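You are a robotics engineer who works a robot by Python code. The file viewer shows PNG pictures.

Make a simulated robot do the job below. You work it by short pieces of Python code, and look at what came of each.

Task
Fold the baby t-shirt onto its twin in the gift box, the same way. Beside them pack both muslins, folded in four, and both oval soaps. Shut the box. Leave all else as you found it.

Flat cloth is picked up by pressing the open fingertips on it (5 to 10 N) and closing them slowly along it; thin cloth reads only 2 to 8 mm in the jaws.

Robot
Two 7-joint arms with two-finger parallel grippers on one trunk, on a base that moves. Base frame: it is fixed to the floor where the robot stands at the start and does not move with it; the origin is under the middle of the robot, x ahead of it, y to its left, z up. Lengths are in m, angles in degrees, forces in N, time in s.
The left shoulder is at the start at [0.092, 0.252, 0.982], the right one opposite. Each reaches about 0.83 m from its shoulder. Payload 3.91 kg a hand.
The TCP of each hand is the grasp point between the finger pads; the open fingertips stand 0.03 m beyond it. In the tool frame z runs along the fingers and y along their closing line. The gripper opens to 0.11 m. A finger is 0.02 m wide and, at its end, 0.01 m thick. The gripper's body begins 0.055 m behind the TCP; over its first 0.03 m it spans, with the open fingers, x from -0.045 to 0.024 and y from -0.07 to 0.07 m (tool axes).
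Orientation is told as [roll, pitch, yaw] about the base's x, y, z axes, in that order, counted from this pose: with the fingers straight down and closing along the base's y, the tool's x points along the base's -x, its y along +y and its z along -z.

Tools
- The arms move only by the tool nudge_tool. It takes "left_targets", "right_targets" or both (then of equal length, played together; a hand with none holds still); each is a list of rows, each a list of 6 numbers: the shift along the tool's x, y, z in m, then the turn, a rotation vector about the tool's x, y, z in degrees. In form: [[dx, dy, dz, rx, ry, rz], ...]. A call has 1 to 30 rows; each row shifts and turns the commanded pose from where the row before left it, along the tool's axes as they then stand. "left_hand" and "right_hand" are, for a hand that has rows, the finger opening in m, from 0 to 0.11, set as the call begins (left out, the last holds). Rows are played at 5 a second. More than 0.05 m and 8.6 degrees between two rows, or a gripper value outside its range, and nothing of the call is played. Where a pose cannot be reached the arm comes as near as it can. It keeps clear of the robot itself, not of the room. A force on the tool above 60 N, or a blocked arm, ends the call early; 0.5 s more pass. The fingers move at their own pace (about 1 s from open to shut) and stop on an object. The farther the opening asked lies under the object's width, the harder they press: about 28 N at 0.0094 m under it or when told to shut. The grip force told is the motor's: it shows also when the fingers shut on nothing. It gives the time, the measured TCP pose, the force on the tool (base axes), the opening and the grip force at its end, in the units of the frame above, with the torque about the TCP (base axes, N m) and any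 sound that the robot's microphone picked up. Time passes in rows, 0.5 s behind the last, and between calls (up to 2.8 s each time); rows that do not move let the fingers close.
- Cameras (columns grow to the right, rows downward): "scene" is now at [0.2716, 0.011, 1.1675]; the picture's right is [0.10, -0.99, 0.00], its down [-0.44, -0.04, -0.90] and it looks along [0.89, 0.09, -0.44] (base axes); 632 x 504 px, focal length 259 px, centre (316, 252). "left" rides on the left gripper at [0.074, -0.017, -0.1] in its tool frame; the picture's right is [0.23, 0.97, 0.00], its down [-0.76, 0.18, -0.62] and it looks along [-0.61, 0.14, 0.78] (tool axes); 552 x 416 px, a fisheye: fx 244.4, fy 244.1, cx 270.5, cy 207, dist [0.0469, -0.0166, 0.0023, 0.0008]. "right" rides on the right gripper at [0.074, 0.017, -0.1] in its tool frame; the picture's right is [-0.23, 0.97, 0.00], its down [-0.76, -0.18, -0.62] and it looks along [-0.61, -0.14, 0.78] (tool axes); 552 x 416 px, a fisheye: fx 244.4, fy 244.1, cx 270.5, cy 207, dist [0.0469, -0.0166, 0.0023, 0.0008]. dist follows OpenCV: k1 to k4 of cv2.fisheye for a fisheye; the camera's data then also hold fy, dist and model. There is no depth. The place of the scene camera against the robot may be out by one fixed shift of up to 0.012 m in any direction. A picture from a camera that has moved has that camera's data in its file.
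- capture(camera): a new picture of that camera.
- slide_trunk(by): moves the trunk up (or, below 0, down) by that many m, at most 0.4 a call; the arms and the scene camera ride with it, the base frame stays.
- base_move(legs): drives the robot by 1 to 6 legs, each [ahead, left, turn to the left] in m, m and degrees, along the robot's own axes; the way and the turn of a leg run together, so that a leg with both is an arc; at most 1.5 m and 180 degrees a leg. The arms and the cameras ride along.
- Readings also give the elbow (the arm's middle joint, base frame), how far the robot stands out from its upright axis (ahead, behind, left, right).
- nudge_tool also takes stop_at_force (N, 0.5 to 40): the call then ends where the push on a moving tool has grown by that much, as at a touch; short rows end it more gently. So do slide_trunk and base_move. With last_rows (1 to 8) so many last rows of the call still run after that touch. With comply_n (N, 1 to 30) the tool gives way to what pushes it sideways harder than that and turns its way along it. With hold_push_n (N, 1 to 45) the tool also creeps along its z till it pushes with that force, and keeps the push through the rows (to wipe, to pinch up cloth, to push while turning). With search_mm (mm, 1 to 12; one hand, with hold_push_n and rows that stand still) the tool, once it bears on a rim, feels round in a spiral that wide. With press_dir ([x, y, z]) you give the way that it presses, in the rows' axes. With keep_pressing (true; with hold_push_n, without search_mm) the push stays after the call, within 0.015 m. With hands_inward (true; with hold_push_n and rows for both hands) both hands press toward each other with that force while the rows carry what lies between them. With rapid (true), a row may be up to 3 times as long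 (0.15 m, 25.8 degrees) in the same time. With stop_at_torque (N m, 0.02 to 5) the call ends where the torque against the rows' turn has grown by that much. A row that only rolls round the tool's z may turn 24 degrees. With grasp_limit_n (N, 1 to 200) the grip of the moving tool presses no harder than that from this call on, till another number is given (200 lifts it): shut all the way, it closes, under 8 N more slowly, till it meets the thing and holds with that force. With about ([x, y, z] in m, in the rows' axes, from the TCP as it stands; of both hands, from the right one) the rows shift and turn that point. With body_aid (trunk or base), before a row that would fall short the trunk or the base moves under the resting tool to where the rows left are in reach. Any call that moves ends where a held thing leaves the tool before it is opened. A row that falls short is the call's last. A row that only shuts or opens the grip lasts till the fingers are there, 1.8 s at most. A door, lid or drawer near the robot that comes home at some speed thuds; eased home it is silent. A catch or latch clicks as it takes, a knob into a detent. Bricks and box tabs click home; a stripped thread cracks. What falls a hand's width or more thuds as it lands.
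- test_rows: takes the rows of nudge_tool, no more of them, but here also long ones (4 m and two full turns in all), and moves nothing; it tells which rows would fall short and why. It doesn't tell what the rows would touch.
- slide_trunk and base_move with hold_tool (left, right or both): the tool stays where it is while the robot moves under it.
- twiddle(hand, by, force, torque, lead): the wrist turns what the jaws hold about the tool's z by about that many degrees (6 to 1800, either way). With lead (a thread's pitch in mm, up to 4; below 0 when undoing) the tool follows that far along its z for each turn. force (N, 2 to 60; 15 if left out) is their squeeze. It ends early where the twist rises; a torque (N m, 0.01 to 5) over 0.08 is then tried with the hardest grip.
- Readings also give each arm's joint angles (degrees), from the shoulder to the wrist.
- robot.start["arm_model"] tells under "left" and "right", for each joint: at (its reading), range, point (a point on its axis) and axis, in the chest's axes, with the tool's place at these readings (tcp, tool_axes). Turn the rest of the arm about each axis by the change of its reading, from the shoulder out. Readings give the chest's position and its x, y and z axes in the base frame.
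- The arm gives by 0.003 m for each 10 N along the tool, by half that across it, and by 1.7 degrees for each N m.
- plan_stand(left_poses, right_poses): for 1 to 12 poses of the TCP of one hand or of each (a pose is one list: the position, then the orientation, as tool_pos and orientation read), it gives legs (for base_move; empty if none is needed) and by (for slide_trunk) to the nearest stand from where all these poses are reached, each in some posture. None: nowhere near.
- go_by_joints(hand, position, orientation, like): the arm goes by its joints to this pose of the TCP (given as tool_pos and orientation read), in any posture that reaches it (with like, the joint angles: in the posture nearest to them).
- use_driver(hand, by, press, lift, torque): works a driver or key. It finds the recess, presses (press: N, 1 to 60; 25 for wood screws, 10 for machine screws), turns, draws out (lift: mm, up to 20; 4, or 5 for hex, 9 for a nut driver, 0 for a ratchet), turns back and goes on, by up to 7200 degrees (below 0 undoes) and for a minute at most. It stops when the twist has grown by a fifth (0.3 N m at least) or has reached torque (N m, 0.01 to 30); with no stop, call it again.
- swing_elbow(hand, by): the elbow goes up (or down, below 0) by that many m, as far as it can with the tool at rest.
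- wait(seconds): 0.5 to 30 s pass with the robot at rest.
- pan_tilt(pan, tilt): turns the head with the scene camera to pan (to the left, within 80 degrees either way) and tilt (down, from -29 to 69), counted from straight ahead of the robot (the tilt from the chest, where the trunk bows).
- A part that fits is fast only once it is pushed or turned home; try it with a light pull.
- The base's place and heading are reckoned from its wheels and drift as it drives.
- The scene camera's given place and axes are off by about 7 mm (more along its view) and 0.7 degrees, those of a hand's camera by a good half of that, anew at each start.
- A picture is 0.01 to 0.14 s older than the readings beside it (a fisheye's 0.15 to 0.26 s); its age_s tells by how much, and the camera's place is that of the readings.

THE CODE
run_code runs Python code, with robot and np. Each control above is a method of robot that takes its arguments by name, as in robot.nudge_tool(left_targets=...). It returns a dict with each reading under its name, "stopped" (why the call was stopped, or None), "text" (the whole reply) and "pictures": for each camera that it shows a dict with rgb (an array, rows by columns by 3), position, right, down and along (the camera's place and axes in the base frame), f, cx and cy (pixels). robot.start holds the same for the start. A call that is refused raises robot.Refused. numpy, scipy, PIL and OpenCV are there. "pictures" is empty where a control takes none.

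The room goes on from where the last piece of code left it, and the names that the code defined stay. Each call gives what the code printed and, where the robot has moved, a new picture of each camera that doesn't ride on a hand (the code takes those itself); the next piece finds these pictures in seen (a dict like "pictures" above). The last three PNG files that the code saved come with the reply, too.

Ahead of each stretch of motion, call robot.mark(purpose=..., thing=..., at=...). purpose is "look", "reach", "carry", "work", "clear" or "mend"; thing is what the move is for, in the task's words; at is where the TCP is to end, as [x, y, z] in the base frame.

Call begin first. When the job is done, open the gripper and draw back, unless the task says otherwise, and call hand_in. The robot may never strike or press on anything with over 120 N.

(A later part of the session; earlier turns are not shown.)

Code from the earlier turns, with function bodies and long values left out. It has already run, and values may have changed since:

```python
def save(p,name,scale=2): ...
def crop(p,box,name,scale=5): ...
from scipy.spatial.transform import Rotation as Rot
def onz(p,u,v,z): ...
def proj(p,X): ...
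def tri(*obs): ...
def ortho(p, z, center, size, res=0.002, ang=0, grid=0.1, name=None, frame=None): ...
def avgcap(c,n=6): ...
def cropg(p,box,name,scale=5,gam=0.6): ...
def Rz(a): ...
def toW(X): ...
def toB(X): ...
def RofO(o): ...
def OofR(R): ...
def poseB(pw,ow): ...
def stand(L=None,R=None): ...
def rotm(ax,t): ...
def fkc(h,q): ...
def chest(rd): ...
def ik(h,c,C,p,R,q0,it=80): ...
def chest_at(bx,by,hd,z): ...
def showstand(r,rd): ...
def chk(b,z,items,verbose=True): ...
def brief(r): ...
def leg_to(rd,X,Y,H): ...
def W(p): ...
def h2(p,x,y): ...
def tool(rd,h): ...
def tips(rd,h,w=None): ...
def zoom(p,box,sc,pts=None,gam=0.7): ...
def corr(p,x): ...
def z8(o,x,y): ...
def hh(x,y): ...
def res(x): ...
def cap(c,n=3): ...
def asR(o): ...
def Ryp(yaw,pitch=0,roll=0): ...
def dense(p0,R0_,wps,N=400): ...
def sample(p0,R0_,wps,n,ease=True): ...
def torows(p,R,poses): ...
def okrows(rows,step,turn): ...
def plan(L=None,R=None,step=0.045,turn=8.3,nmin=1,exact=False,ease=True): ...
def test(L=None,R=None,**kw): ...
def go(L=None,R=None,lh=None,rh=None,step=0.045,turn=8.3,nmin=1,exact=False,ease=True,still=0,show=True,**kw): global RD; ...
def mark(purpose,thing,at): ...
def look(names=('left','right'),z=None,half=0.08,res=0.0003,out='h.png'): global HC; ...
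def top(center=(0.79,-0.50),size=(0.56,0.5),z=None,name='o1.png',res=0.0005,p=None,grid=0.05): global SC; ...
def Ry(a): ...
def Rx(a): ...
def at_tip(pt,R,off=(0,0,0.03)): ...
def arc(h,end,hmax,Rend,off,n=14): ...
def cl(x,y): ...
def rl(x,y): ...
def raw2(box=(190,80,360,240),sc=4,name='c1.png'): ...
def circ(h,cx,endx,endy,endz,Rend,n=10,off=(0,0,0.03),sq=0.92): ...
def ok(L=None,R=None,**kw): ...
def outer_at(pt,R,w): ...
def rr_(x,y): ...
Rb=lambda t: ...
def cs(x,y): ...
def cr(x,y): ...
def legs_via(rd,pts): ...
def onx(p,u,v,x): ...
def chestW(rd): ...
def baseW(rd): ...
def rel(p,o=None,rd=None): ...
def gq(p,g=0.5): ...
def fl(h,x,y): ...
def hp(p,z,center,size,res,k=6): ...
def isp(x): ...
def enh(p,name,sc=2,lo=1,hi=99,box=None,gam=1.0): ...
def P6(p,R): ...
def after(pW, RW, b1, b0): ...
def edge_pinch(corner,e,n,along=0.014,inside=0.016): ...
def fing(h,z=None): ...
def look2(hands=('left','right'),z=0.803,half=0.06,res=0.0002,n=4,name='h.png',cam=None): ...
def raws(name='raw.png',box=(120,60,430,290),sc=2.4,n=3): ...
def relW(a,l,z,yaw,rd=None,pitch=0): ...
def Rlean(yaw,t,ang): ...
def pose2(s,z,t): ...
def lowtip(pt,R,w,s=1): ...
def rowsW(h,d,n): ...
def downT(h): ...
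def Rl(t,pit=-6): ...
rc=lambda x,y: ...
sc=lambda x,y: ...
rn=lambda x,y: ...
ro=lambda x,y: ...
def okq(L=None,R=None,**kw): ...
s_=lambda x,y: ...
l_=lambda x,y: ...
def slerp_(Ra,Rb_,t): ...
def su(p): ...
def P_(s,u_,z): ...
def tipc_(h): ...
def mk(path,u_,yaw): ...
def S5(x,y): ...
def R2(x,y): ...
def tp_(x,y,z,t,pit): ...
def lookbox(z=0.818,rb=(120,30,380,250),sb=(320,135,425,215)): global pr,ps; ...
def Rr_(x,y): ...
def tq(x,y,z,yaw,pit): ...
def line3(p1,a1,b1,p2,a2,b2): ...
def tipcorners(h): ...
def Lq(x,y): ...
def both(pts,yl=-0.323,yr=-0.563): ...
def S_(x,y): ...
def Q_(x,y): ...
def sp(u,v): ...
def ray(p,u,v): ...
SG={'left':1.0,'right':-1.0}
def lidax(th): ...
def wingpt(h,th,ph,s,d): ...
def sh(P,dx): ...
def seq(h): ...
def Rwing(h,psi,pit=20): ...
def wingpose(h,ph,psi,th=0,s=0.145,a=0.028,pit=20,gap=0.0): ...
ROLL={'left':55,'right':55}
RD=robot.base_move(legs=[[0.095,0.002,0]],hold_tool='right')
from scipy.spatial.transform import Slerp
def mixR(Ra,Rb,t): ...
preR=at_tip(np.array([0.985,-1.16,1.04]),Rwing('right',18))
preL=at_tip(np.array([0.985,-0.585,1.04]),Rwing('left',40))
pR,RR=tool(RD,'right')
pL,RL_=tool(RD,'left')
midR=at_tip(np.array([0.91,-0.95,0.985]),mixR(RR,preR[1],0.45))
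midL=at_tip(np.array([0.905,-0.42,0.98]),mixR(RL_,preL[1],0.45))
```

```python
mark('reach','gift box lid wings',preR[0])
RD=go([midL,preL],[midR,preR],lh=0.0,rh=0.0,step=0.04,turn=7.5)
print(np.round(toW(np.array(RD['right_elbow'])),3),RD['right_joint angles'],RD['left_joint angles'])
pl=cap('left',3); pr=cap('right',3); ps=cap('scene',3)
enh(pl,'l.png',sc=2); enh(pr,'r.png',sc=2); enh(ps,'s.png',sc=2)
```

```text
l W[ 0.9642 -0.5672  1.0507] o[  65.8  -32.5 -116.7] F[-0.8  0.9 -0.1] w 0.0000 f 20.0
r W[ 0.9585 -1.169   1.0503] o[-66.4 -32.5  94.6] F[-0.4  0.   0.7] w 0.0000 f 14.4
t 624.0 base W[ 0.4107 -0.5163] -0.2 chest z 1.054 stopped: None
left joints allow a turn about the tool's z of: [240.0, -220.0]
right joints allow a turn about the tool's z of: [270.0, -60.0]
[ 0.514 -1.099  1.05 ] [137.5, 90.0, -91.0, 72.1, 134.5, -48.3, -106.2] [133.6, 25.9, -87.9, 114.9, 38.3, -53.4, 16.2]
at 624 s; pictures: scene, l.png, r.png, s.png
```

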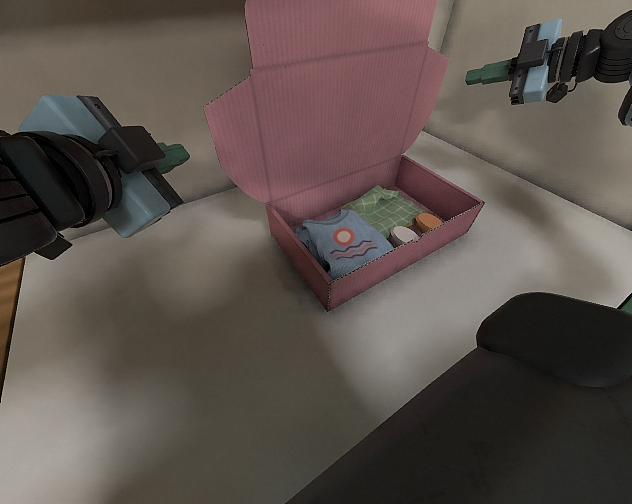

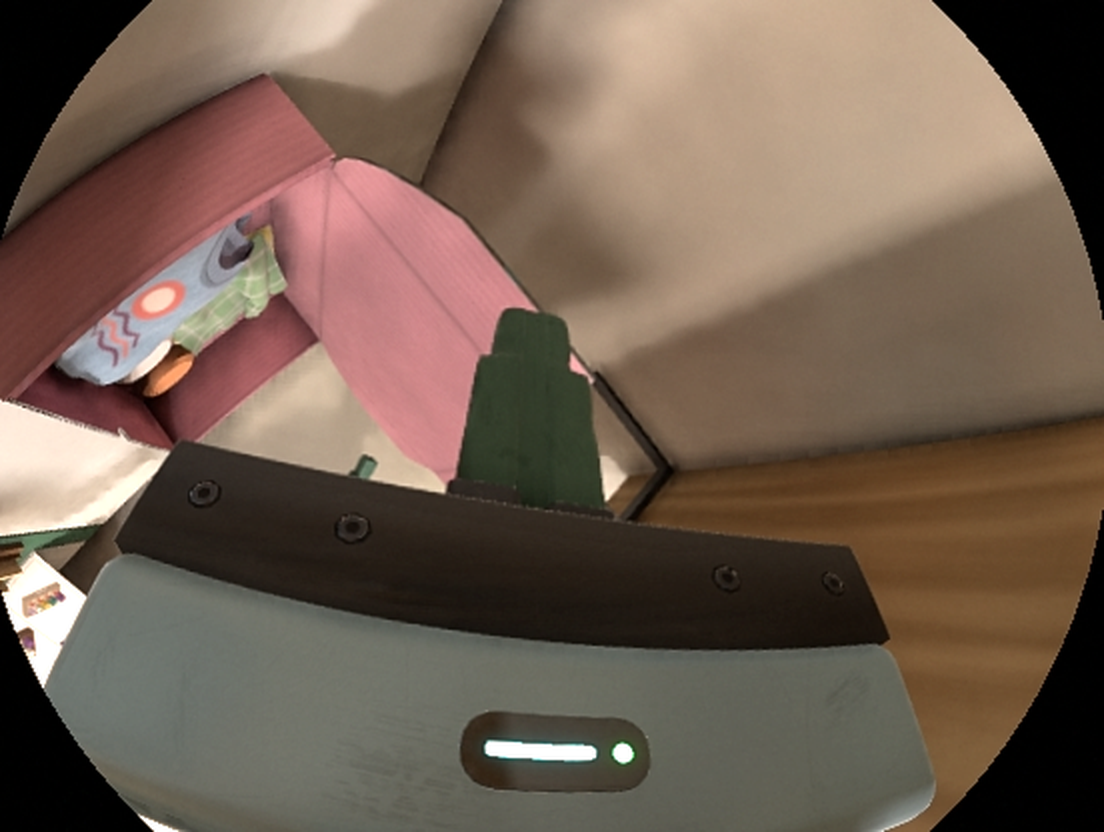

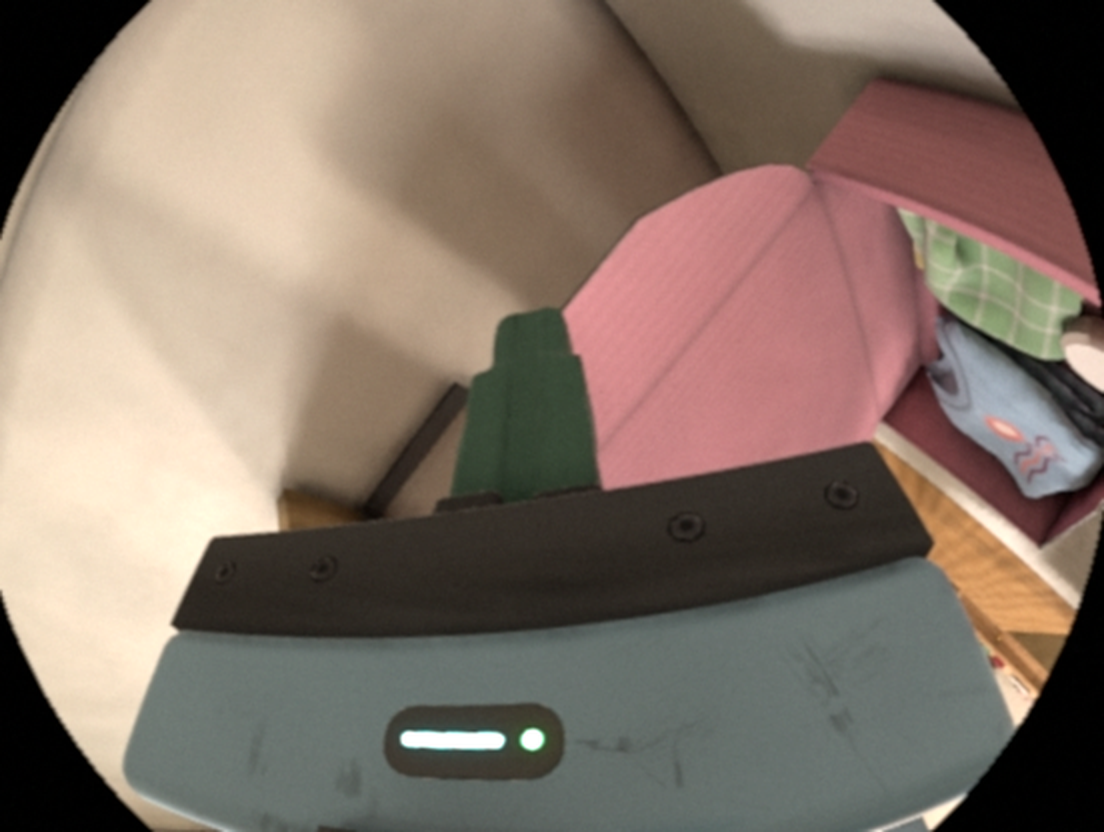

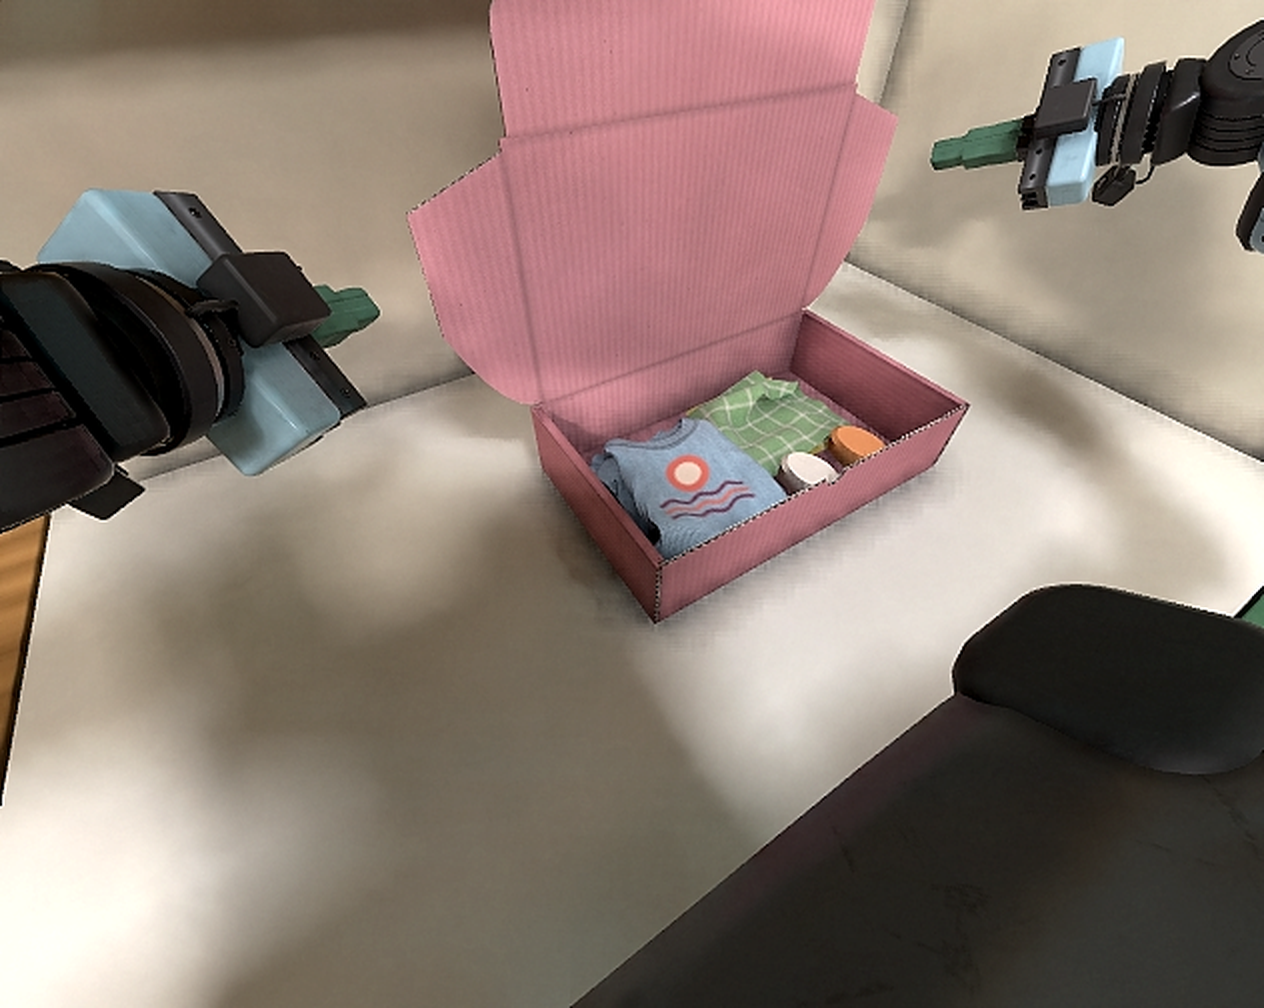

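```python
def h2(u,v): return (u/2-0.25,v/2-0.25)
def T2(pa,a,pb,b):
    X,e=tri((pa,*h2(*a)),(pb,*h2(*b))); return np.round(X,4),np.round(e,4)
print('L c3',T2(ps,(443,337),pl,(467,219)))
print('L corner',T2(ps,(532,406),pl,(334,157)))
print('L top',T2(ps,(408,213),pl,(594,374)))
print('L FL',T2(ps,(658,565),pl,(2,398)))
print('R corner',T2(ps,(808,311),pr,(808,166)))
print('R c3',T2(ps,(860,235),pr,(640,218)))
print('FR',T2(ps,(969,405),pl,(173,447)))
for nm,p,uv,z in [('Lcorner',pl,(334,157),0.886),('Lbottom',pl,(267,73),0.803),('Rcorner',pr,(808,166),0.886),('Rbottom',pr,(877,80),0.803)]:
    print(nm,np.round(onz(p,*h2(*uv),z),4))
for nm,p,uv in [('Rc3',pr,(640,218)),('Redge',pr,(566,308)),('Rcrease',pr,(606,441)),('Rcrease0',pr,(812,190)),('Rcorner',pr,(808,166)),('sRtop',ps,(896,118)),('sRcrease1',ps,(853,92)),('sRc3',ps,(860,235)),('sLtop',ps,(408,213)),('sLc3',ps,(443,337)),('sLcrease1',ps,(507,145)),('sLcrease0',ps,(540,402))]:
    print(nm,[np.round(onx(p,*h2(*uv),x),4).tolist() for x in (1.02,1.025,1.03)])
enh(ps,'s.png',sc=4,box=(190,0,500,320))
```

```text
L c3 (array([ 1.0269, -0.6347,  0.9838]), array([0.0008, 0.0008]))
L corner (array([ 1.0258, -0.6968,  0.8907]), array([0.0007, 0.0007]))
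L top (array([ 1.0298, -0.6374,  1.0728]), array([0., 0.]))
L FL (array([ 0.805 , -0.6949,  0.8891]), array([0.0005, 0.0005]))
R corner (array([ 1.0253, -1.0698,  0.8814]), array([0.0003, 0.0003]))
R c3 (array([ 1.0262, -1.125 ,  0.9679]), array([0.0086, 0.0086]))
FR (array([ 0.8015, -1.0685,  0.8777]), array([0.0027, 0.0027]))
Lcorner [ 1.0303 -0.7059  0.886 ]
Lbottom [ 1.0303 -0.7036  0.803 ]
Rcorner [ 1.0208 -1.0751  0.886 ]
Rbottom [ 1.0221 -1.0728  0.803 ]
Rc3 [[1.02, -1.1332, 0.979], [1.025, -1.1295, 0.9773], [1.03, -1.1257, 0.9756]]
Redge [[1.02, -1.1323, 1.0257], [1.025, -1.1285, 1.0255], [1.03, -1.1247, 1.0253]]
Rcrease [[1.02, -1.0595, 1.0621], [1.025, -1.0533, 1.0631], [1.03, -1.0472, 1.0641]]
Rcrease0 [[1.02, -1.0617, 0.8903], [1.025, -1.0557, 0.8857], [1.03, -1.0496, 0.8812]]
Rcorner [[1.02, -1.076, 0.8867], [1.025, -1.0703, 0.882], [1.03, -1.0647, 0.8774]]
sRtop [[1.02, -1.1205, 1.072], [1.025, -1.1277, 1.0703], [1.03, -1.1348, 1.0687]]
sRcrease1 [[1.02, -1.0466, 1.0996], [1.025, -1.0527, 1.0983], [1.03, -1.0589, 1.097]]
sRc3 [[1.02, -1.12, 0.9618], [1.025, -1.1271, 0.9587], [1.03, -1.1342, 0.9557]]
sLtop [[1.02, -0.6355, 1.076], [1.025, -0.6364, 1.0744], [1.03, -0.6374, 1.0728]]
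sLc3 [[1.02, -0.6336, 0.9867], [1.025, -0.6345, 0.984], [1.03, -0.6354, 0.9813]]
sLcrease1 [[1.02, -0.7111, 1.1037], [1.025, -0.713, 1.1024], [1.03, -0.7149, 1.1012]]
sLcrease0 [[1.02, -0.7035, 0.8956], [1.025, -0.7053, 0.8917], [1.03, -0.7071, 0.8878]]
at 624 s; pictures: s.png
```

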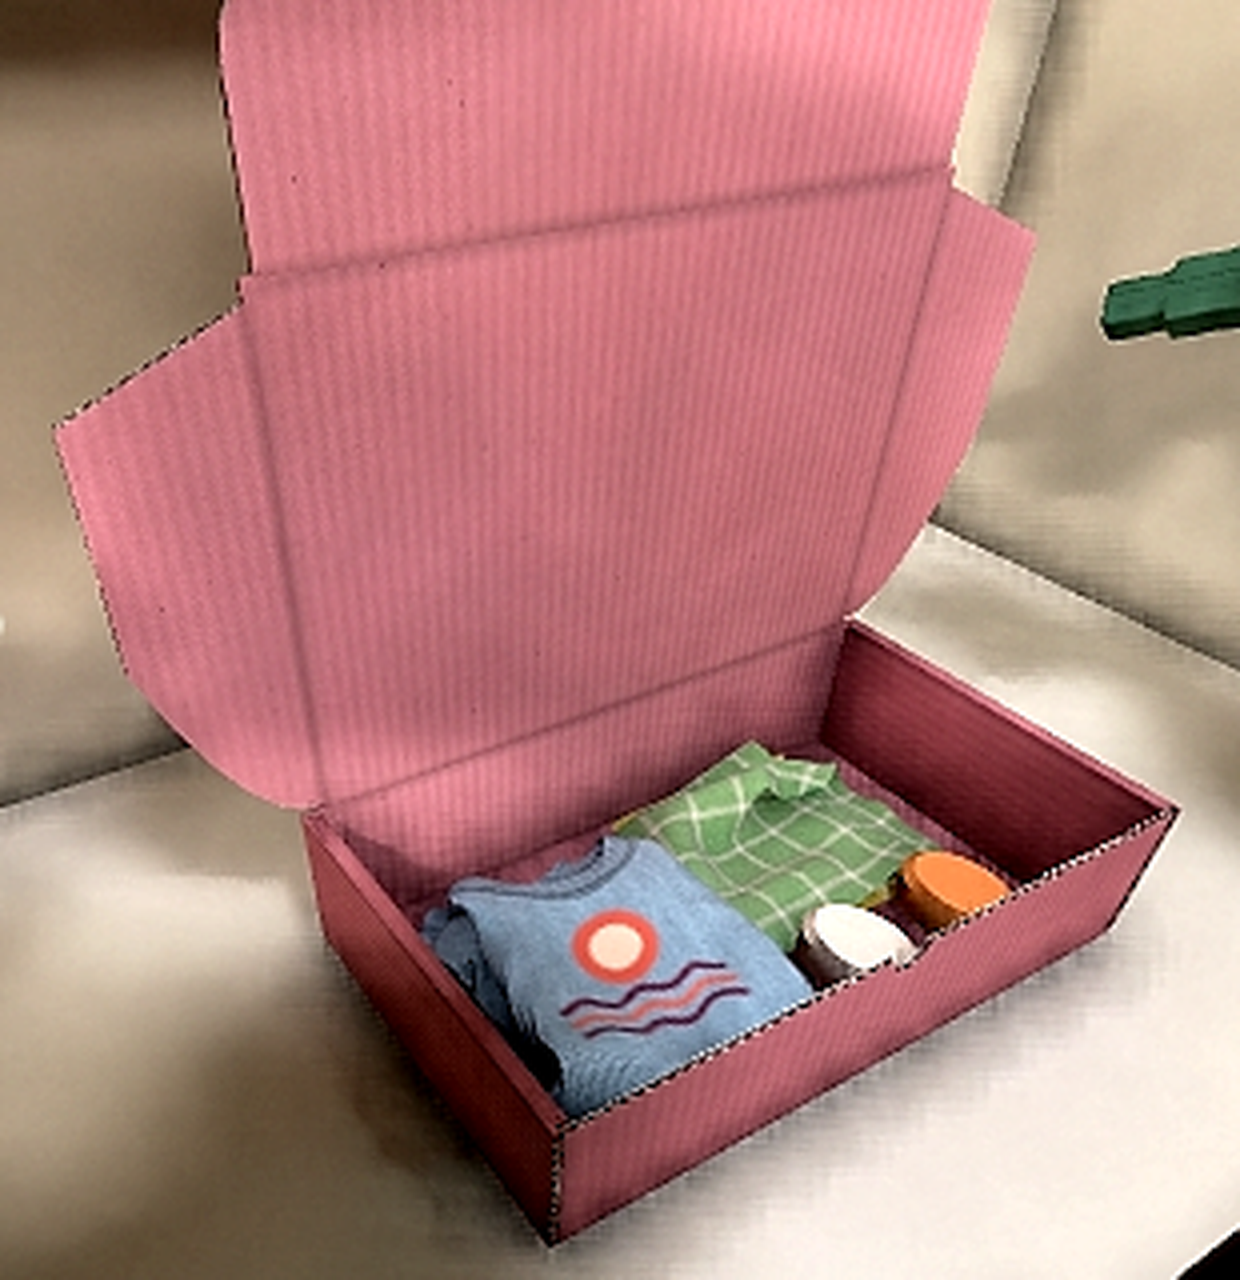

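```python
HXs={'left':1.028,'right':1.023}; YC={'left':-0.712,'right':-1.054}; HZs={'left':0.888,'right':0.884}
def wingpt(h,th,ph,s,d):
    u,n=lidax(th); f=np.radians(ph)
    return np.array([HXs[h],YC[h],HZs[h]])+s*u+d*(np.cos(f)*np.array([0,SG[h],0])+np.sin(f)*n)
def back(P,d): return (P[0]-d*P[1][:,2],P[1])
gL=wingpose('left',0,40,gap=0.012); gR=wingpose('right',0,35,gap=0.012)
PL=[back(gL,0.04),gL]; PR=[back(gR,0.04),gR]
print(ok(PL,PR))
mark('reach','gift box lid wings',gL[0])
RD=go(PL,PR,step=0.02,turn=5)
F0L=np.array(RD['left_wrist_force']);F0R=np.array(RD['right_wrist_force'])
P2=[wingpose('left',ph,40) for ph in (0,12,25,38,50)]
if max(np.linalg.norm(F0L),np.linalg.norm(F0R))<3 and ok(P2,None):
    mark('work','gift box lid left wing',P2[-1][0])
    RD=go(P2,None,step=0.009,turn=5)
pl=cap('left',3); pr=cap('right',3); ps=cap('scene',3)
enh(pl,'l.png',sc=2); enh(pr,'r.png',sc=2); enh(ps,'s.png',sc=3,box=(100,0,520,330))
```

```text
True
l W[ 1.0458 -0.6133  1.0329] o[  66.4  -32.6 -116.5] F[-0.7  0.9 -0.3] w 0.0000 f 20.1
r W[ 1.0377 -1.1538  1.0281] o[-65.7 -32.7 111.5] F[-0.1  0.1  0.9] w 0.0000 f 14.1
t 625.8 base W[ 0.4106 -0.5162] -0.2 chest z 1.055 stopped: None
left joints allow a turn about the tool's z of: [270.0, -220.0]
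right joints allow a turn about the tool's z of: [300.0, -40.0]
l W[ 0.9795 -0.6497  1.033 ] o[  65.7  -32.5 -115.9] F[ 0.   4.1 -0.2] w 0.0000 f 20.4
r W[ 1.0377 -1.1542  1.0276] o[-65.7 -32.8 111.4] F[ 0.1 -1.8  1. ] w 0.0000 f 14.6
t 628.5 base W[ 0.4106 -0.5162] -0.2 chest z 1.056 stopped: None
left joints allow a turn about the tool's z of: [250.0, -190.0]
at 629 s; pictures: scene, l.png, r.png, s.png
```

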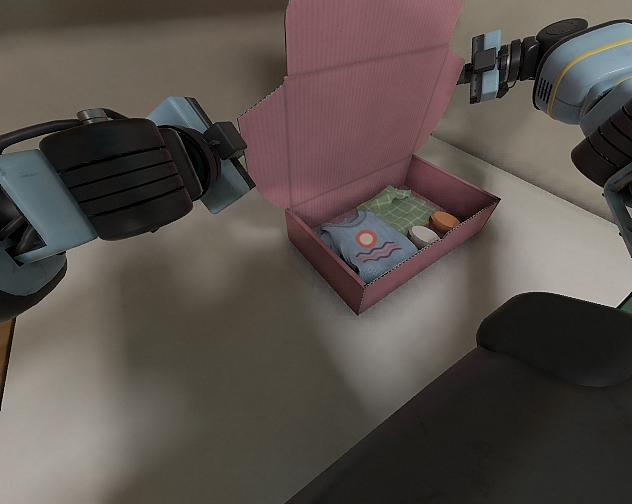

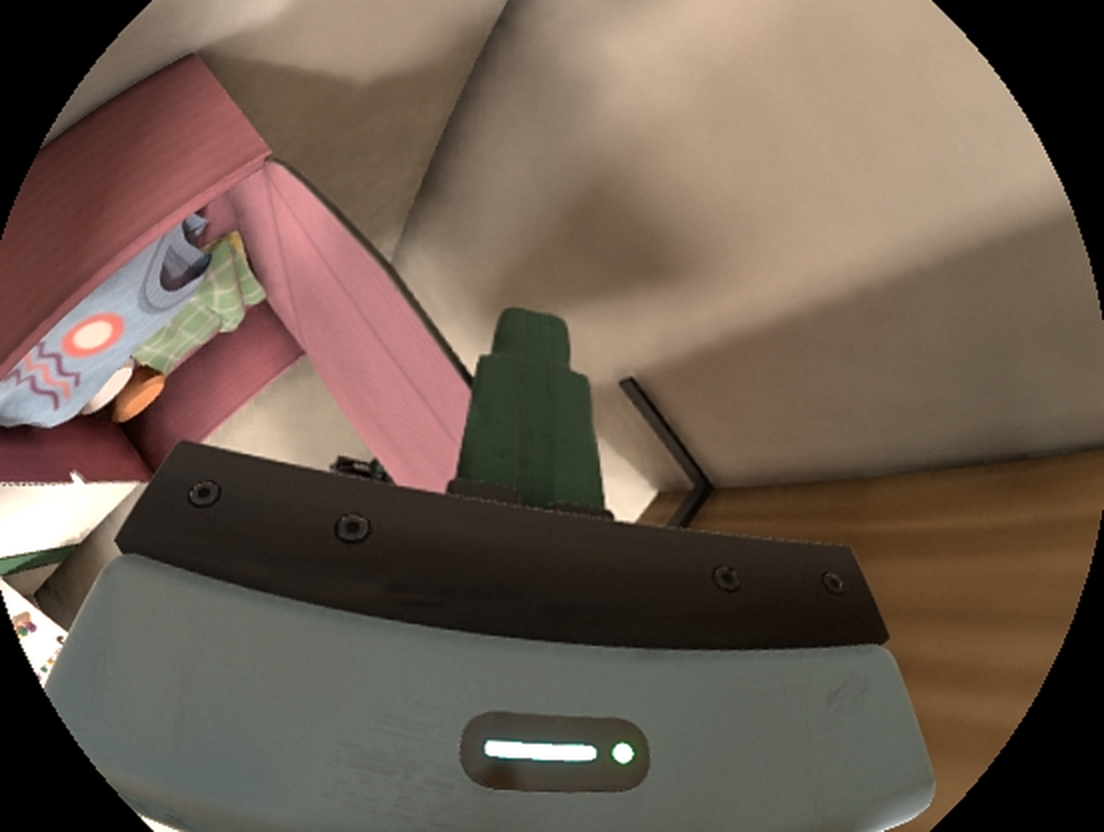

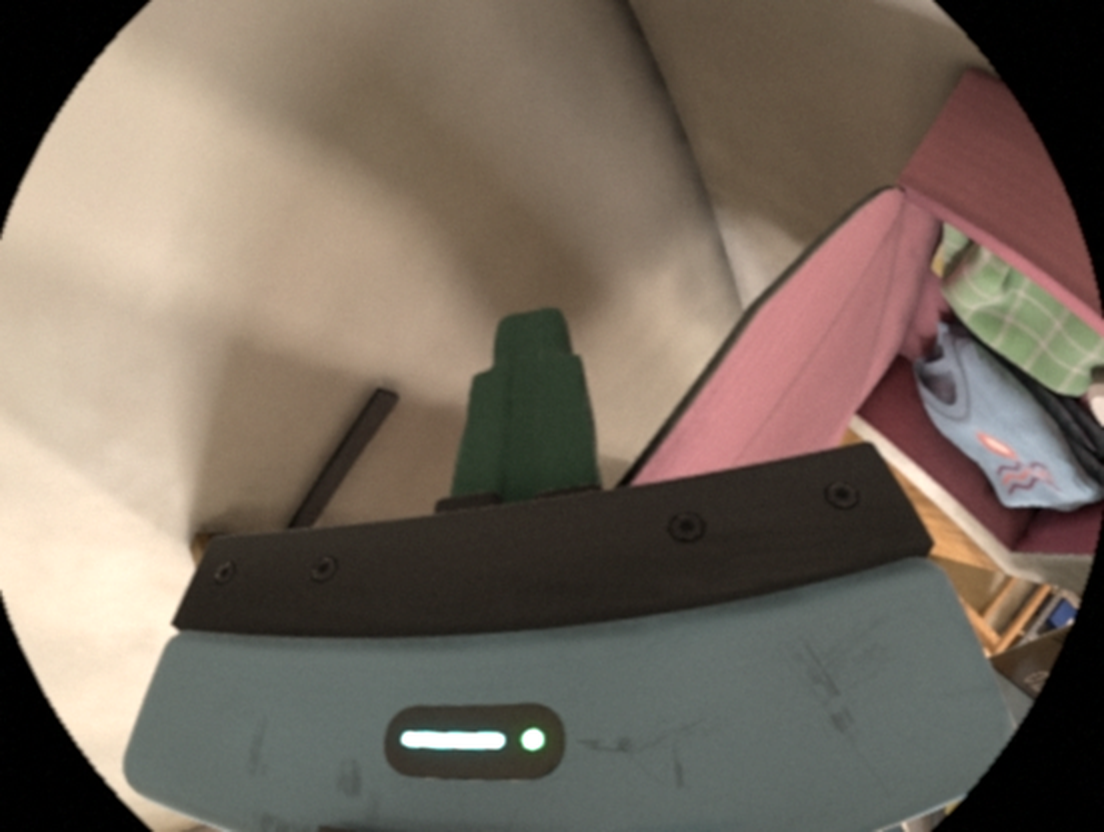

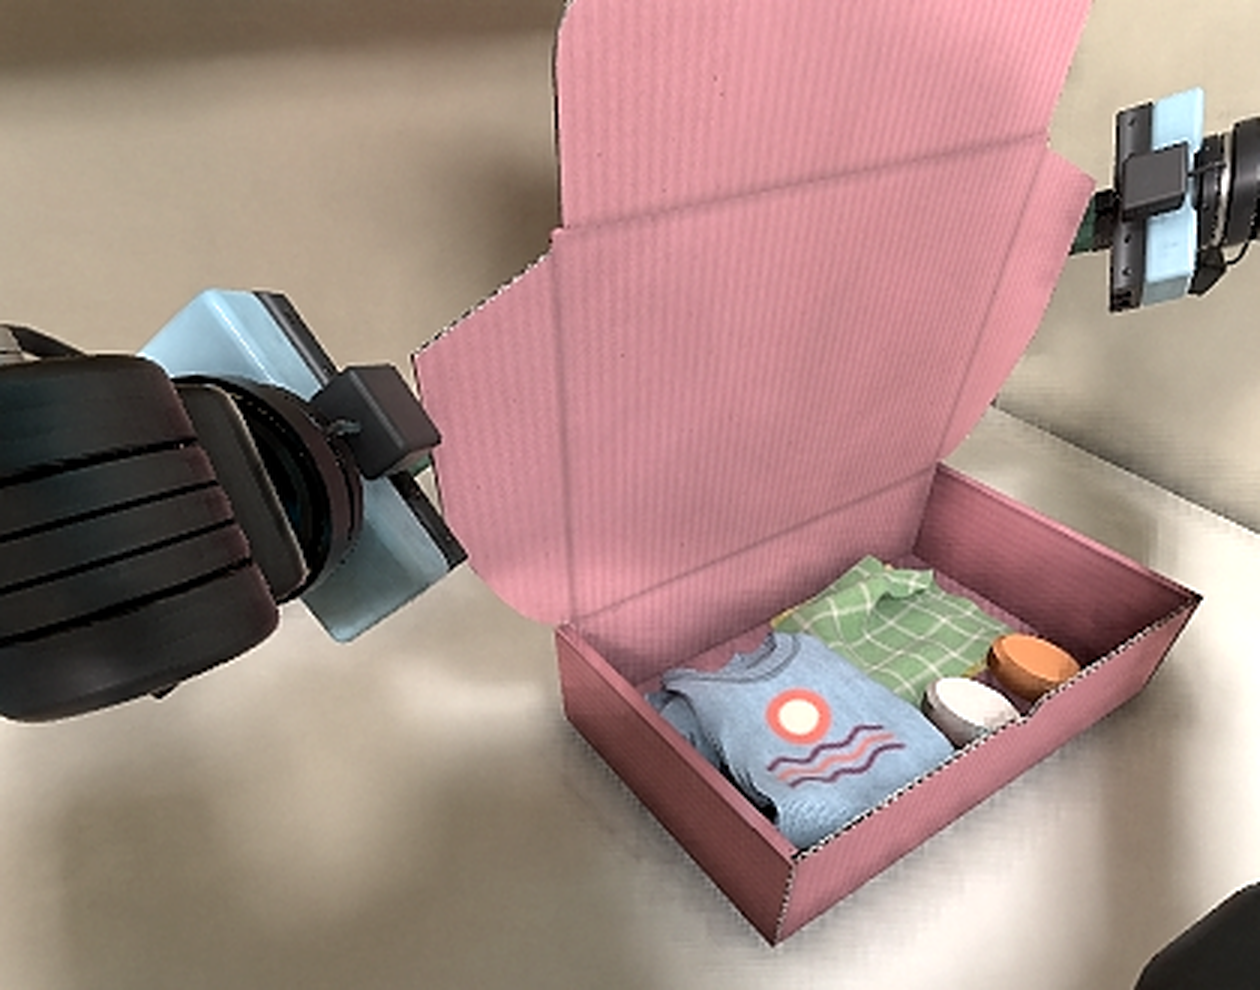

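```python
def s3(u,v): return (100+u/3-1/3, v/3-1/3)
ps_b=ps
for nm,uv,z in [('FL',(795,858),0.886),('FR',(1201,597),0.886),('BR',(940,462),0.886),('BL',(558,626),0.886),('FLb',(775,944),0.803),('BLb',(567,718),0.803),('FRb',(1142,695),0.803)]:
    print(nm,np.round(onz(ps,*s3(*uv),z),4))
def T3(a,pb,b):
    X,e=tri((ps,*s3(*a)),(pb,*h2(*b))); return np.round(X,4),np.round(e,4)
print('L corner',T3((558,626),pl,(272,155)))
print('L c3',T3((450,537),pl,(391,268)))
print('R corner',T3((940,462),pr,(900,184)))
print('R c3',T3((1010,370),pr,(750,310)))
print('L bottom',np.round(onz(pl,*h2(195,53),0.803),4),'R bottom',np.round(onz(pr,*h2(966,71),0.803),4))
```

```text
FL [ 0.7736 -0.7374  0.886 ]
FR [ 0.7905 -1.099   0.886 ]
BR [ 1.0144 -1.0898  0.886 ]
BL [ 0.9958 -0.7241  0.886 ]
FLb [ 0.7723 -0.736   0.803 ]
BLb [ 0.9953 -0.7224  0.803 ]
FRb [ 0.7863 -1.0921  0.803 ]
L corner (array([ 0.9934, -0.7232,  0.8894]), array([0.0011, 0.0011]))
L c3 (array([ 0.9787, -0.6625,  0.9822]), array([0.0004, 0.0004]))
R corner (array([ 1.0136, -1.0922,  0.8835]), array([0.0027, 0.0027]))
R c3 (array([ 1.0105, -1.1283,  0.9627]), array([0.0107, 0.0107]))
L bottom [ 0.9952 -0.7273  0.803 ] R bottom [ 1.0126 -1.0952  0.803 ]
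at 629 s; pictures: none, as the robot has not moved
```

```python
for uv in [(25,256),(100,236),(160,216),(440,137),(500,166),(600,215)]:
    print(uv,np.round(onz(ps,*uv,0.803),3))
for uv in [(505,5),(450,120),(400,250)]: print('l junction',np.round(onz(pl,*h2(*uv),0.803),3))
for uv in [(632,5),(690,140),(738,295)]: print('r junction',np.round(onz(pr,*h2(*uv),0.803),3))
for x in (1.10,1.15,1.2):
    print(x,[np.round(onx(pl,*h2(*uv),x),3).tolist() for uv in [(712,487),(900,467),(1090,445),(627,380)]],[np.round(onx(pr,*h2(*uv),x),3).tolist() for uv in [(385,392),(296,524),(205,535)]])
```

```text
(25, 256) [ 1.246 -0.241  0.803]
(100, 236) [ 1.229 -0.376  0.803]
(160, 216) [ 1.229 -0.501  0.803]
(440, 137) [ 1.148 -1.391  0.803]
(500, 166) [ 0.926 -1.386  0.803]
(600, 215) [ 0.669 -1.377  0.803]
l junction [ 1.24  -0.771  0.803]
l junction [ 1.243 -0.927  0.803]
l junction [ 1.253 -1.246  0.803]
r junction [ 1.23  -1.069  0.803]
r junction [ 1.229 -0.92   0.803]
r junction [ 1.233 -0.581  0.803]
1.1 [[1.1, -0.77, 1.176], [1.1, -0.638, 1.171], [1.1, -0.548, 1.172], [1.1, -0.776, 1.085]] [[1.1, -1.137, 1.069], [1.1, -1.137, 1.141], [1.1, -1.176, 1.151]]
1.15 [[1.15, -0.838, 1.222], [1.15, -0.667, 1.216], [1.15, -0.551, 1.217], [1.15, -0.845, 1.104]] [[1.15, -1.089, 1.092], [1.15, -1.089, 1.192], [1.15, -1.143, 1.207]]
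1.2 [[1.2, -0.905, 1.268], [1.2, -0.696, 1.261], [1.2, -0.554, 1.262], [1.2, -0.914, 1.123]] [[1.2, -1.041, 1.115], [1.2, -1.042, 1.244], [1.2, -1.111, 1.262]]
at 629 s; pictures: none, as the robot has not moved
```

```python
BX={'left':np.array([0.995,-0.738,0.888]),'right':np.array([1.0128,-1.0775,0.884])}
def bax(B=None):
    B=B or BX
    ey=B['left']-B['right']; ey[2]=0; ey/=np.linalg.norm(ey); return np.array([ey[1],-ey[0],0]),ey
def lidax(th,B=None):
    ex,ey=bax(B); t=np.radians(th); ez=np.array([0,0,1.])
    return -np.sin(t)*ex+np.cos(t)*ez,-np.cos(t)*ex-np.sin(t)*ez
def wdir(h,th,ph,B=None):
    u,n=lidax(th,B); f=np.radians(ph); return np.cos(f)*SG[h]*bax(B)[1]+np.sin(f)*n
def wingpt(h,th,ph,s,d,B=None):
    return (B or BX)[h]+s*lidax(th,B)[0]+d*wdir(h,th,ph,B)
AL={'left':35,'right':28}
def wgrip(h,th,ph,B=None,out=0.0,skew=0,s=0.148,d=0.04):
    u,n=lidax(th,B); w=wdir(h,th,ph+skew,B); a=np.radians(AL[h])
    z=-(np.cos(a)*u+np.sin(a)*w); x=np.cos(a)*w-np.sin(a)*u
    R=np.column_stack([x,np.cross(z,x),z])
    return at_tip(wingpt(h,th,ph,s,0.06,B)+(d-0.06+out)*w,R)
B0={'left':np.array([1.008,-0.716,0.888]),'right':np.array([1.016,-1.056,0.884])}
def off(h,psi,a,b):
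    p,R=tool(RD,h); xo=np.array([np.sin(np.radians(psi)),SG[h]*np.cos(np.radians(psi)),0])
    return (p+a*xo-b*R[:,2],R)
preL=wgrip('left',3,5,out=0.065); preR=wgrip('right',18,0,B0,out=0.06,skew=20)
l1=off('left',40,0.012,0.004); l2=off('left',40,0.022,0.045)
r1=off('right',35,0.008,0.015); r2=off('right',35,0.008,0.065)
l3=at_tip(np.array([0.975,-0.615,1.035]),mixR(l2[1],preL[1],0.55)); r3=at_tip(np.array([0.965,-1.19,1.04]),mixR(r2[1],preR[1],0.55))
PL=[l1,l2,l3,preL]; PR=[r1,r2,r3,preR]
for P in PL+PR: print(np.round(P[0]+0.03*P[1][:,2],3),'wrist',np.round(P[0]-0.19*P[1][:,2],3),'cam',np.round(P[0]-0.10*P[1][:,2]+0.115*P[1][:,0],3))
print(ok(PL,PR))
fullL=[wgrip('left',3,5),wgrip('left',18,3,B0)]+[wgrip('left',18,ph,B0) for ph in (35,70,100)]+[wgrip('left',th,97,B0) for th in (35,52)]
fullR=[wgrip('right',18,0,B0,skew=12),wgrip('right',18,10,B0)]+[wgrip('right',18,ph,B0) for ph in (35,70,100)]+[wgrip('right',th,97,B0) for th in (35,52)]
print(ok(PL+fullL,PR+fullR))
```

```text
[ 1.006 -0.656  1.024] wrist [ 0.847 -0.525  1.1  ] cam [ 0.954 -0.491  1.007]
[ 0.983 -0.624  1.038] wrist [ 0.824 -0.493  1.115] cam [ 0.931 -0.459  1.022]
[ 0.975 -0.615  1.035] wrist [ 0.877 -0.485  1.183] cam [ 0.931 -0.448  1.052]
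[ 0.973 -0.634  1.035] wrist [ 0.946 -0.51   1.215] cam [ 0.947 -0.467  1.075]
[ 1.054 -1.153  1.022] wrist [ 0.885 -1.271  1.099] cam [ 0.989 -1.313  1.005]
[ 1.015 -1.18   1.04 ] wrist [ 0.847 -1.298  1.116] cam [ 0.951 -1.34   1.022]
[ 0.965 -1.19   1.04 ] wrist [ 0.831 -1.298  1.177] cam [ 0.894 -1.348  1.054]
[ 0.96  -1.155  1.021] wrist [ 0.868 -1.254  1.194] cam [ 0.892 -1.309  1.061]
right hand would fall short: row 1, 2 (row 1: the arm is stretched; short by 0.006 m and 0.0 degrees; another posture of the arm reaches the last pose; with body_aid the robot looks for a place from which the rows are in reach)
False
left hand would fall short: row 20, 21, 22, 23, 24, 25, 26, 27, 28, 29, 30 (row 20: the arm would meet the robot's body; short by 0.006 m and 6.0 degrees; no clear posture reaches the last pose from here; it does with the base -0.071 m ahead and -0.071 to the left; it does with the tool turned by [1.0, -3.0, -30.0] degrees about the base axes; with body_aid the robot looks for a place from which the rows are in reach)
right hand would fall short: row 1, 2, 3, 4, 7, 8 (row 1: the arm is stretched; short by 0.006 m and 0.0 degrees; another posture of the arm reaches the last pose; with body_aid the robot looks for a place from which the rows are in reach)
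False
at 629 s; pictures: scene
```

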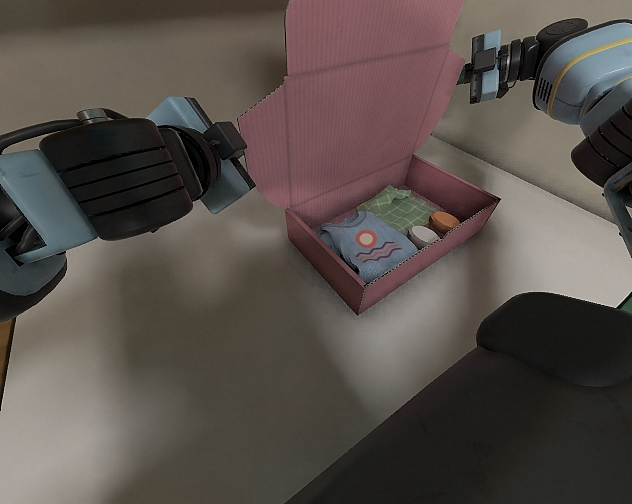

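```python
import io,contextlib
def virt(P,X,Y,H,dz=0):
    b=np.array([0.4106,-0.5162,0]); Rr=Rz(np.radians(-0.2-H))
    return [(Rr@(p-np.array([X,Y,dz]))+b,Rr@R) for p,R in P]
def okq(L,R):
    f=io.StringIO()
    with contextlib.redirect_stdout(f): r=ok(L,R)
    t=f.getvalue(); i=t.find('(row'); 
    return 'ok' if r else 'NO '+t[i:i+75].replace('\n',' ')
for al in (35,20):
    AL['left']=al
    for st in [(0.4106,-0.5162,0,0),(0.4106,-0.5162,0,0.12),(0.4106,-0.5162,-10,0),(0.35,-0.5162,0,0),(0.33,-0.5162,-10,0),(0.33,-0.5162,-10,0.1),(0.28,-0.5162,-15,0)]:
        res=[]
        base=[wgrip('left',18,ph,B0) for ph in (20,50)]
        for tail in ([wgrip('left',18,70,B0)],[wgrip('left',18,70,B0),wgrip('left',18,100,B0)],[wgrip('left',18,70,B0),wgrip('left',18,100,B0),wgrip('left',35,97,B0),wgrip('left',52,97,B0)]):
            res.append(okq(virt(base+tail,*st),None))
        print(al,st,res)
```

```text
35 (0.4106, -0.5162, 0, 0) ['ok', "NO (row 14: the arm would meet the robot's body; short by 0.006 m and 7.0 degr", "NO (row 14: the arm would meet the robot's body; short by 0.007 m and 7.0 degr"]
35 (0.4106, -0.5162, 0, 0.12) ['ok', "NO (row 16: the arm would meet the robot's body; short by 0.003 m and 3.0 degr", "NO (row 16: the arm would meet the robot's body; short by 0.006 m and 5.0 degr"]
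35 (0.4106, -0.5162, -10, 0) ['ok', "NO (row 18: the arm would meet the robot's body; short by 0.004 m and 4.0 degr", "NO (row 18: the arm would meet the robot's body; short by 0.006 m and 7.0 degr"]
35 (0.35, -0.5162, 0, 0) ['ok', "NO (row 13: the arm would meet the robot's body; short by 0.005 m and 6.0 degr", "NO (row 14: the arm would meet the robot's body; short by 0.007 m and 7.0 degr"]
35 (0.33, -0.5162, -10, 0) ['ok', "NO (row 19: the arm would meet the robot's body; short by 0.003 m and 3.0 degr", "NO (row 18: the arm would meet the robot's body; short by 0.004 m and 5.0 degr"]
35 (0.33, -0.5162, -10, 0.1) ['ok', 'ok', 'ok']
35 (0.28, -0.5162, -15, 0) ['ok', 'ok', 'ok']
20 (0.4106, -0.5162, 0, 0) ["NO (row 14: the arm would meet the robot's body; short by 0.004 m and 5.0 degr", "NO (row 13: the arm would meet the robot's body; short by 0.006 m and 7.0 degr", "NO (row 14: the arm would meet the robot's body; short by 0.007 m and 8.0 degr"]
20 (0.4106, -0.5162, 0, 0.12) ['ok', "NO (row 16: the arm would meet the robot's body; short by 0.005 m and 6.0 degr", "NO (row 16: the arm would meet the robot's body; short by 0.006 m and 6.0 degr"]
20 (0.4106, -0.5162, -10, 0) ['ok', "NO (row 20: the arm would meet the robot's body; short by 0.004 m and 4.0 degr", "NO (row 19: the arm would meet the robot's body; short by 0.005 m and 7.0 degr"]
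20 (0.35, -0.5162, 0, 0) ["NO (row 11: the arm would meet the robot's body; short by 0.003 m and 4.0 degr", "NO (row 12: the arm would meet the robot's body; short by 0.006 m and 7.0 degr", "NO (row 12: the arm would meet the robot's body; short by 0.004 m and 4.0 degr"]
20 (0.33, -0.5162, -10, 0) ['ok', "NO (row 19: the arm would meet the robot's body; short by 0.003 m and 3.0 degr", "NO (row 19: the arm would meet the robot's body; short by 0.005 m and 6.0 degr"]
20 (0.33, -0.5162, -10, 0.1) ['ok', 'ok', 'ok']
20 (0.28, -0.5162, -15, 0) ['ok', 'ok', 'ok']
at 629 s; pictures: scene
```

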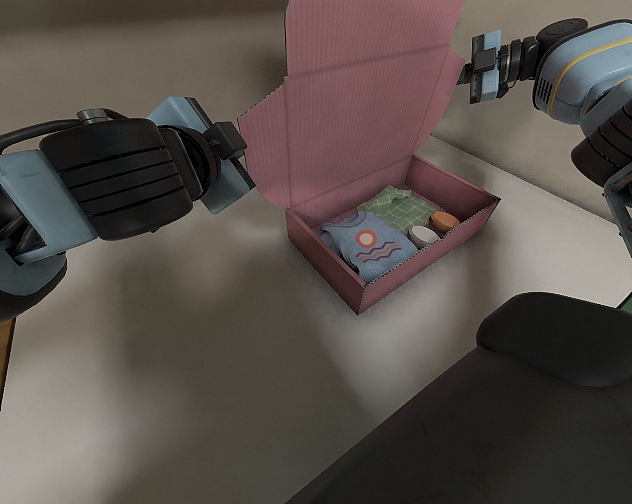

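```python
for al,s_ in ((60,0.15),(75,0.15),(88,0.15)):
    AL['left']=al
    for st in [(0.4106,-0.5162,0,0),(0.4106,-0.5162,0,0.08),(0.4106,-0.5162,0,0.16)]:
        res=[]
        base=[wgrip('left',3,ph,s=s_) for ph in (5,35,70)]
        t1=[wgrip('left',3,97,s=s_)]; t2=t1+[wgrip('left',3,112,s=s_)]
        Rk=t1[0][1]
        t3=t1+[at_tip(wingpt('left',th,97,0.15,0.045,B0),Rk) for th in (18,35,52)]
        for tail in (t1,t2,t3): res.append(okq(virt(base+tail,*st),None)[:50])
        print(al,st[3],res)
print(np.round(toW(np.array(RD['left_elbow'])),3), ps['position'])
```

```text
60 0 ["NO (row 17: the arm would meet the robot's body; s", "NO (row 18: the arm would meet the robot's body; s", "NO (row 18: the arm would meet the robot's body; s"]
60 0.08 ["NO (row 19: the arm would meet the robot's body; s", "NO (row 19: the arm would meet the robot's body; s", "NO (row 18: the arm would meet the robot's body; s"]
60 0.16 ["NO (row 21: the arm would meet the robot's body; s", "NO (row 20: the arm would meet the robot's body; s", "NO (row 20: the arm would meet the robot's body; s"]
75 0 ["NO (row 19: the arm would meet the robot's body; s", "NO (row 19: the arm would meet the robot's body; s", "NO (row 19: the arm would meet the robot's body; s"]
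75 0.08 ["NO (row 19: the arm would meet the robot's body; s", "NO (row 20: the arm would meet the robot's body; s", "NO (row 19: the arm would meet the robot's body; s"]
75 0.16 ["NO (row 21: the arm would meet the robot's body; s", "NO (row 21: the arm would meet the robot's body; s", "NO (row 21: the arm would meet the robot's body; s"]
88 0 ["NO (row 20: the arm would meet the robot's body; s", "NO (row 20: the arm would meet the robot's body; s", "NO (row 20: the arm would meet the robot's body; s"]
88 0.08 ["NO (row 20: the arm would meet the robot's body; s", "NO (row 21: the arm would meet the robot's body; s", "NO (row 20: the arm would meet the robot's body; s"]
88 0.16 ["NO (row 22: the arm would meet the robot's body; s", "NO (row 21: the arm would meet the robot's body; s", "NO (row 21: the arm would meet the robot's body; s"]
[ 0.818 -0.229  1.089] [ 0.6279 -0.5625  1.2028]
at 629 s; pictures: scene
```

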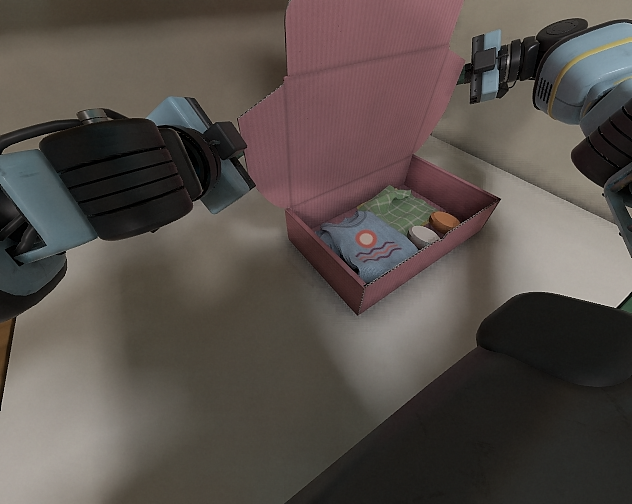

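```python
AL={'left':35,'right':28}
preL=wgrip('left',3,5,out=0.065)
l1=off('left',40,0.012,0.004); l2=off('left',40,0.022,0.045)
l3=at_tip(np.array([0.975,-0.615,1.035]),mixR(l2[1],preL[1],0.55))
r1=at_tip(np.array([1.045,-1.163,1.024]),Rwing('right',23)); r2=at_tip(np.array([1.015,-1.176,1.03]),Rwing('right',17))
r3=at_tip(np.array([0.985,-1.183,1.036]),Rwing('right',15))
print(ok([l1,l2,l3,preL],[r1,r2,r3,r3]))
preR=wgrip('right',18,0,B0,out=0.06,skew=22)
r4=at_tip(np.array([0.965,-1.175,1.03]),mixR(r3[1],preR[1],0.55))
print(ok(None,[r1,r2,r3,r4,preR,wgrip('right',18,0,B0,skew=10)]+[wgrip('right',18,ph,B0) for ph in (35,70,100)]+[wgrip('right',th,97,B0) for th in (35,52)]))
print(ok([l1,l2,l3,preL,wgrip('left',3,5),wgrip('left',18,3,B0)]+[wgrip('left',18,ph,B0) for ph in (35,65)],None))
```

```text
True
True
True
at 629 s; pictures: scene
```

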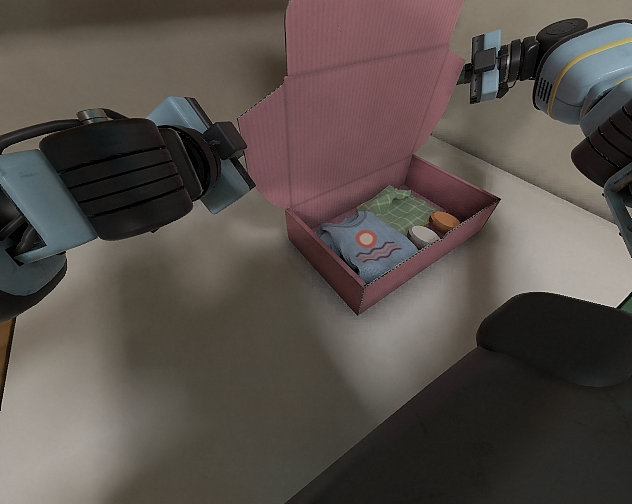

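```python
mark('mend','gift box lid left wing',preL[0])
RD=go([l1,l2],[r1,r2],step=0.02,turn=5,show=False)
RD=go([l3,preL],[at_tip(np.array([0.998,-1.18,1.033]),Rwing('right',16)),r3],lh=0.034,step=0.03,turn=7.5)
pl=cap('left',3); pr=cap('right',3); ps=cap('scene',3)
enh(pl,'l.png',sc=2); enh(pr,'r.png',sc=2); enh(ps,'s.png',sc=3,box=(100,0,520,330))
```

```text
l W[ 0.9694 -0.6177  1.0594] o[  3.6 -35.5 -84.4] F[ 0.   0.2 -0.1] w 0.0340 f 0.0
r W[ 0.9582 -1.1907  1.0464] o[-66.2 -32.6  91.9] F[-0.1  0.3  0.9] w 0.0000 f 14.7
t 632.3 base W[ 0.4106 -0.5162] -0.2 chest z 1.056 stopped: None
left joints allow a turn about the tool's z of: [150.0, -210.0]
right joints allow a turn about the tool's z of: [280.0, -60.0]
at 632 s; pictures: scene, l.png, r.png, s.png
```

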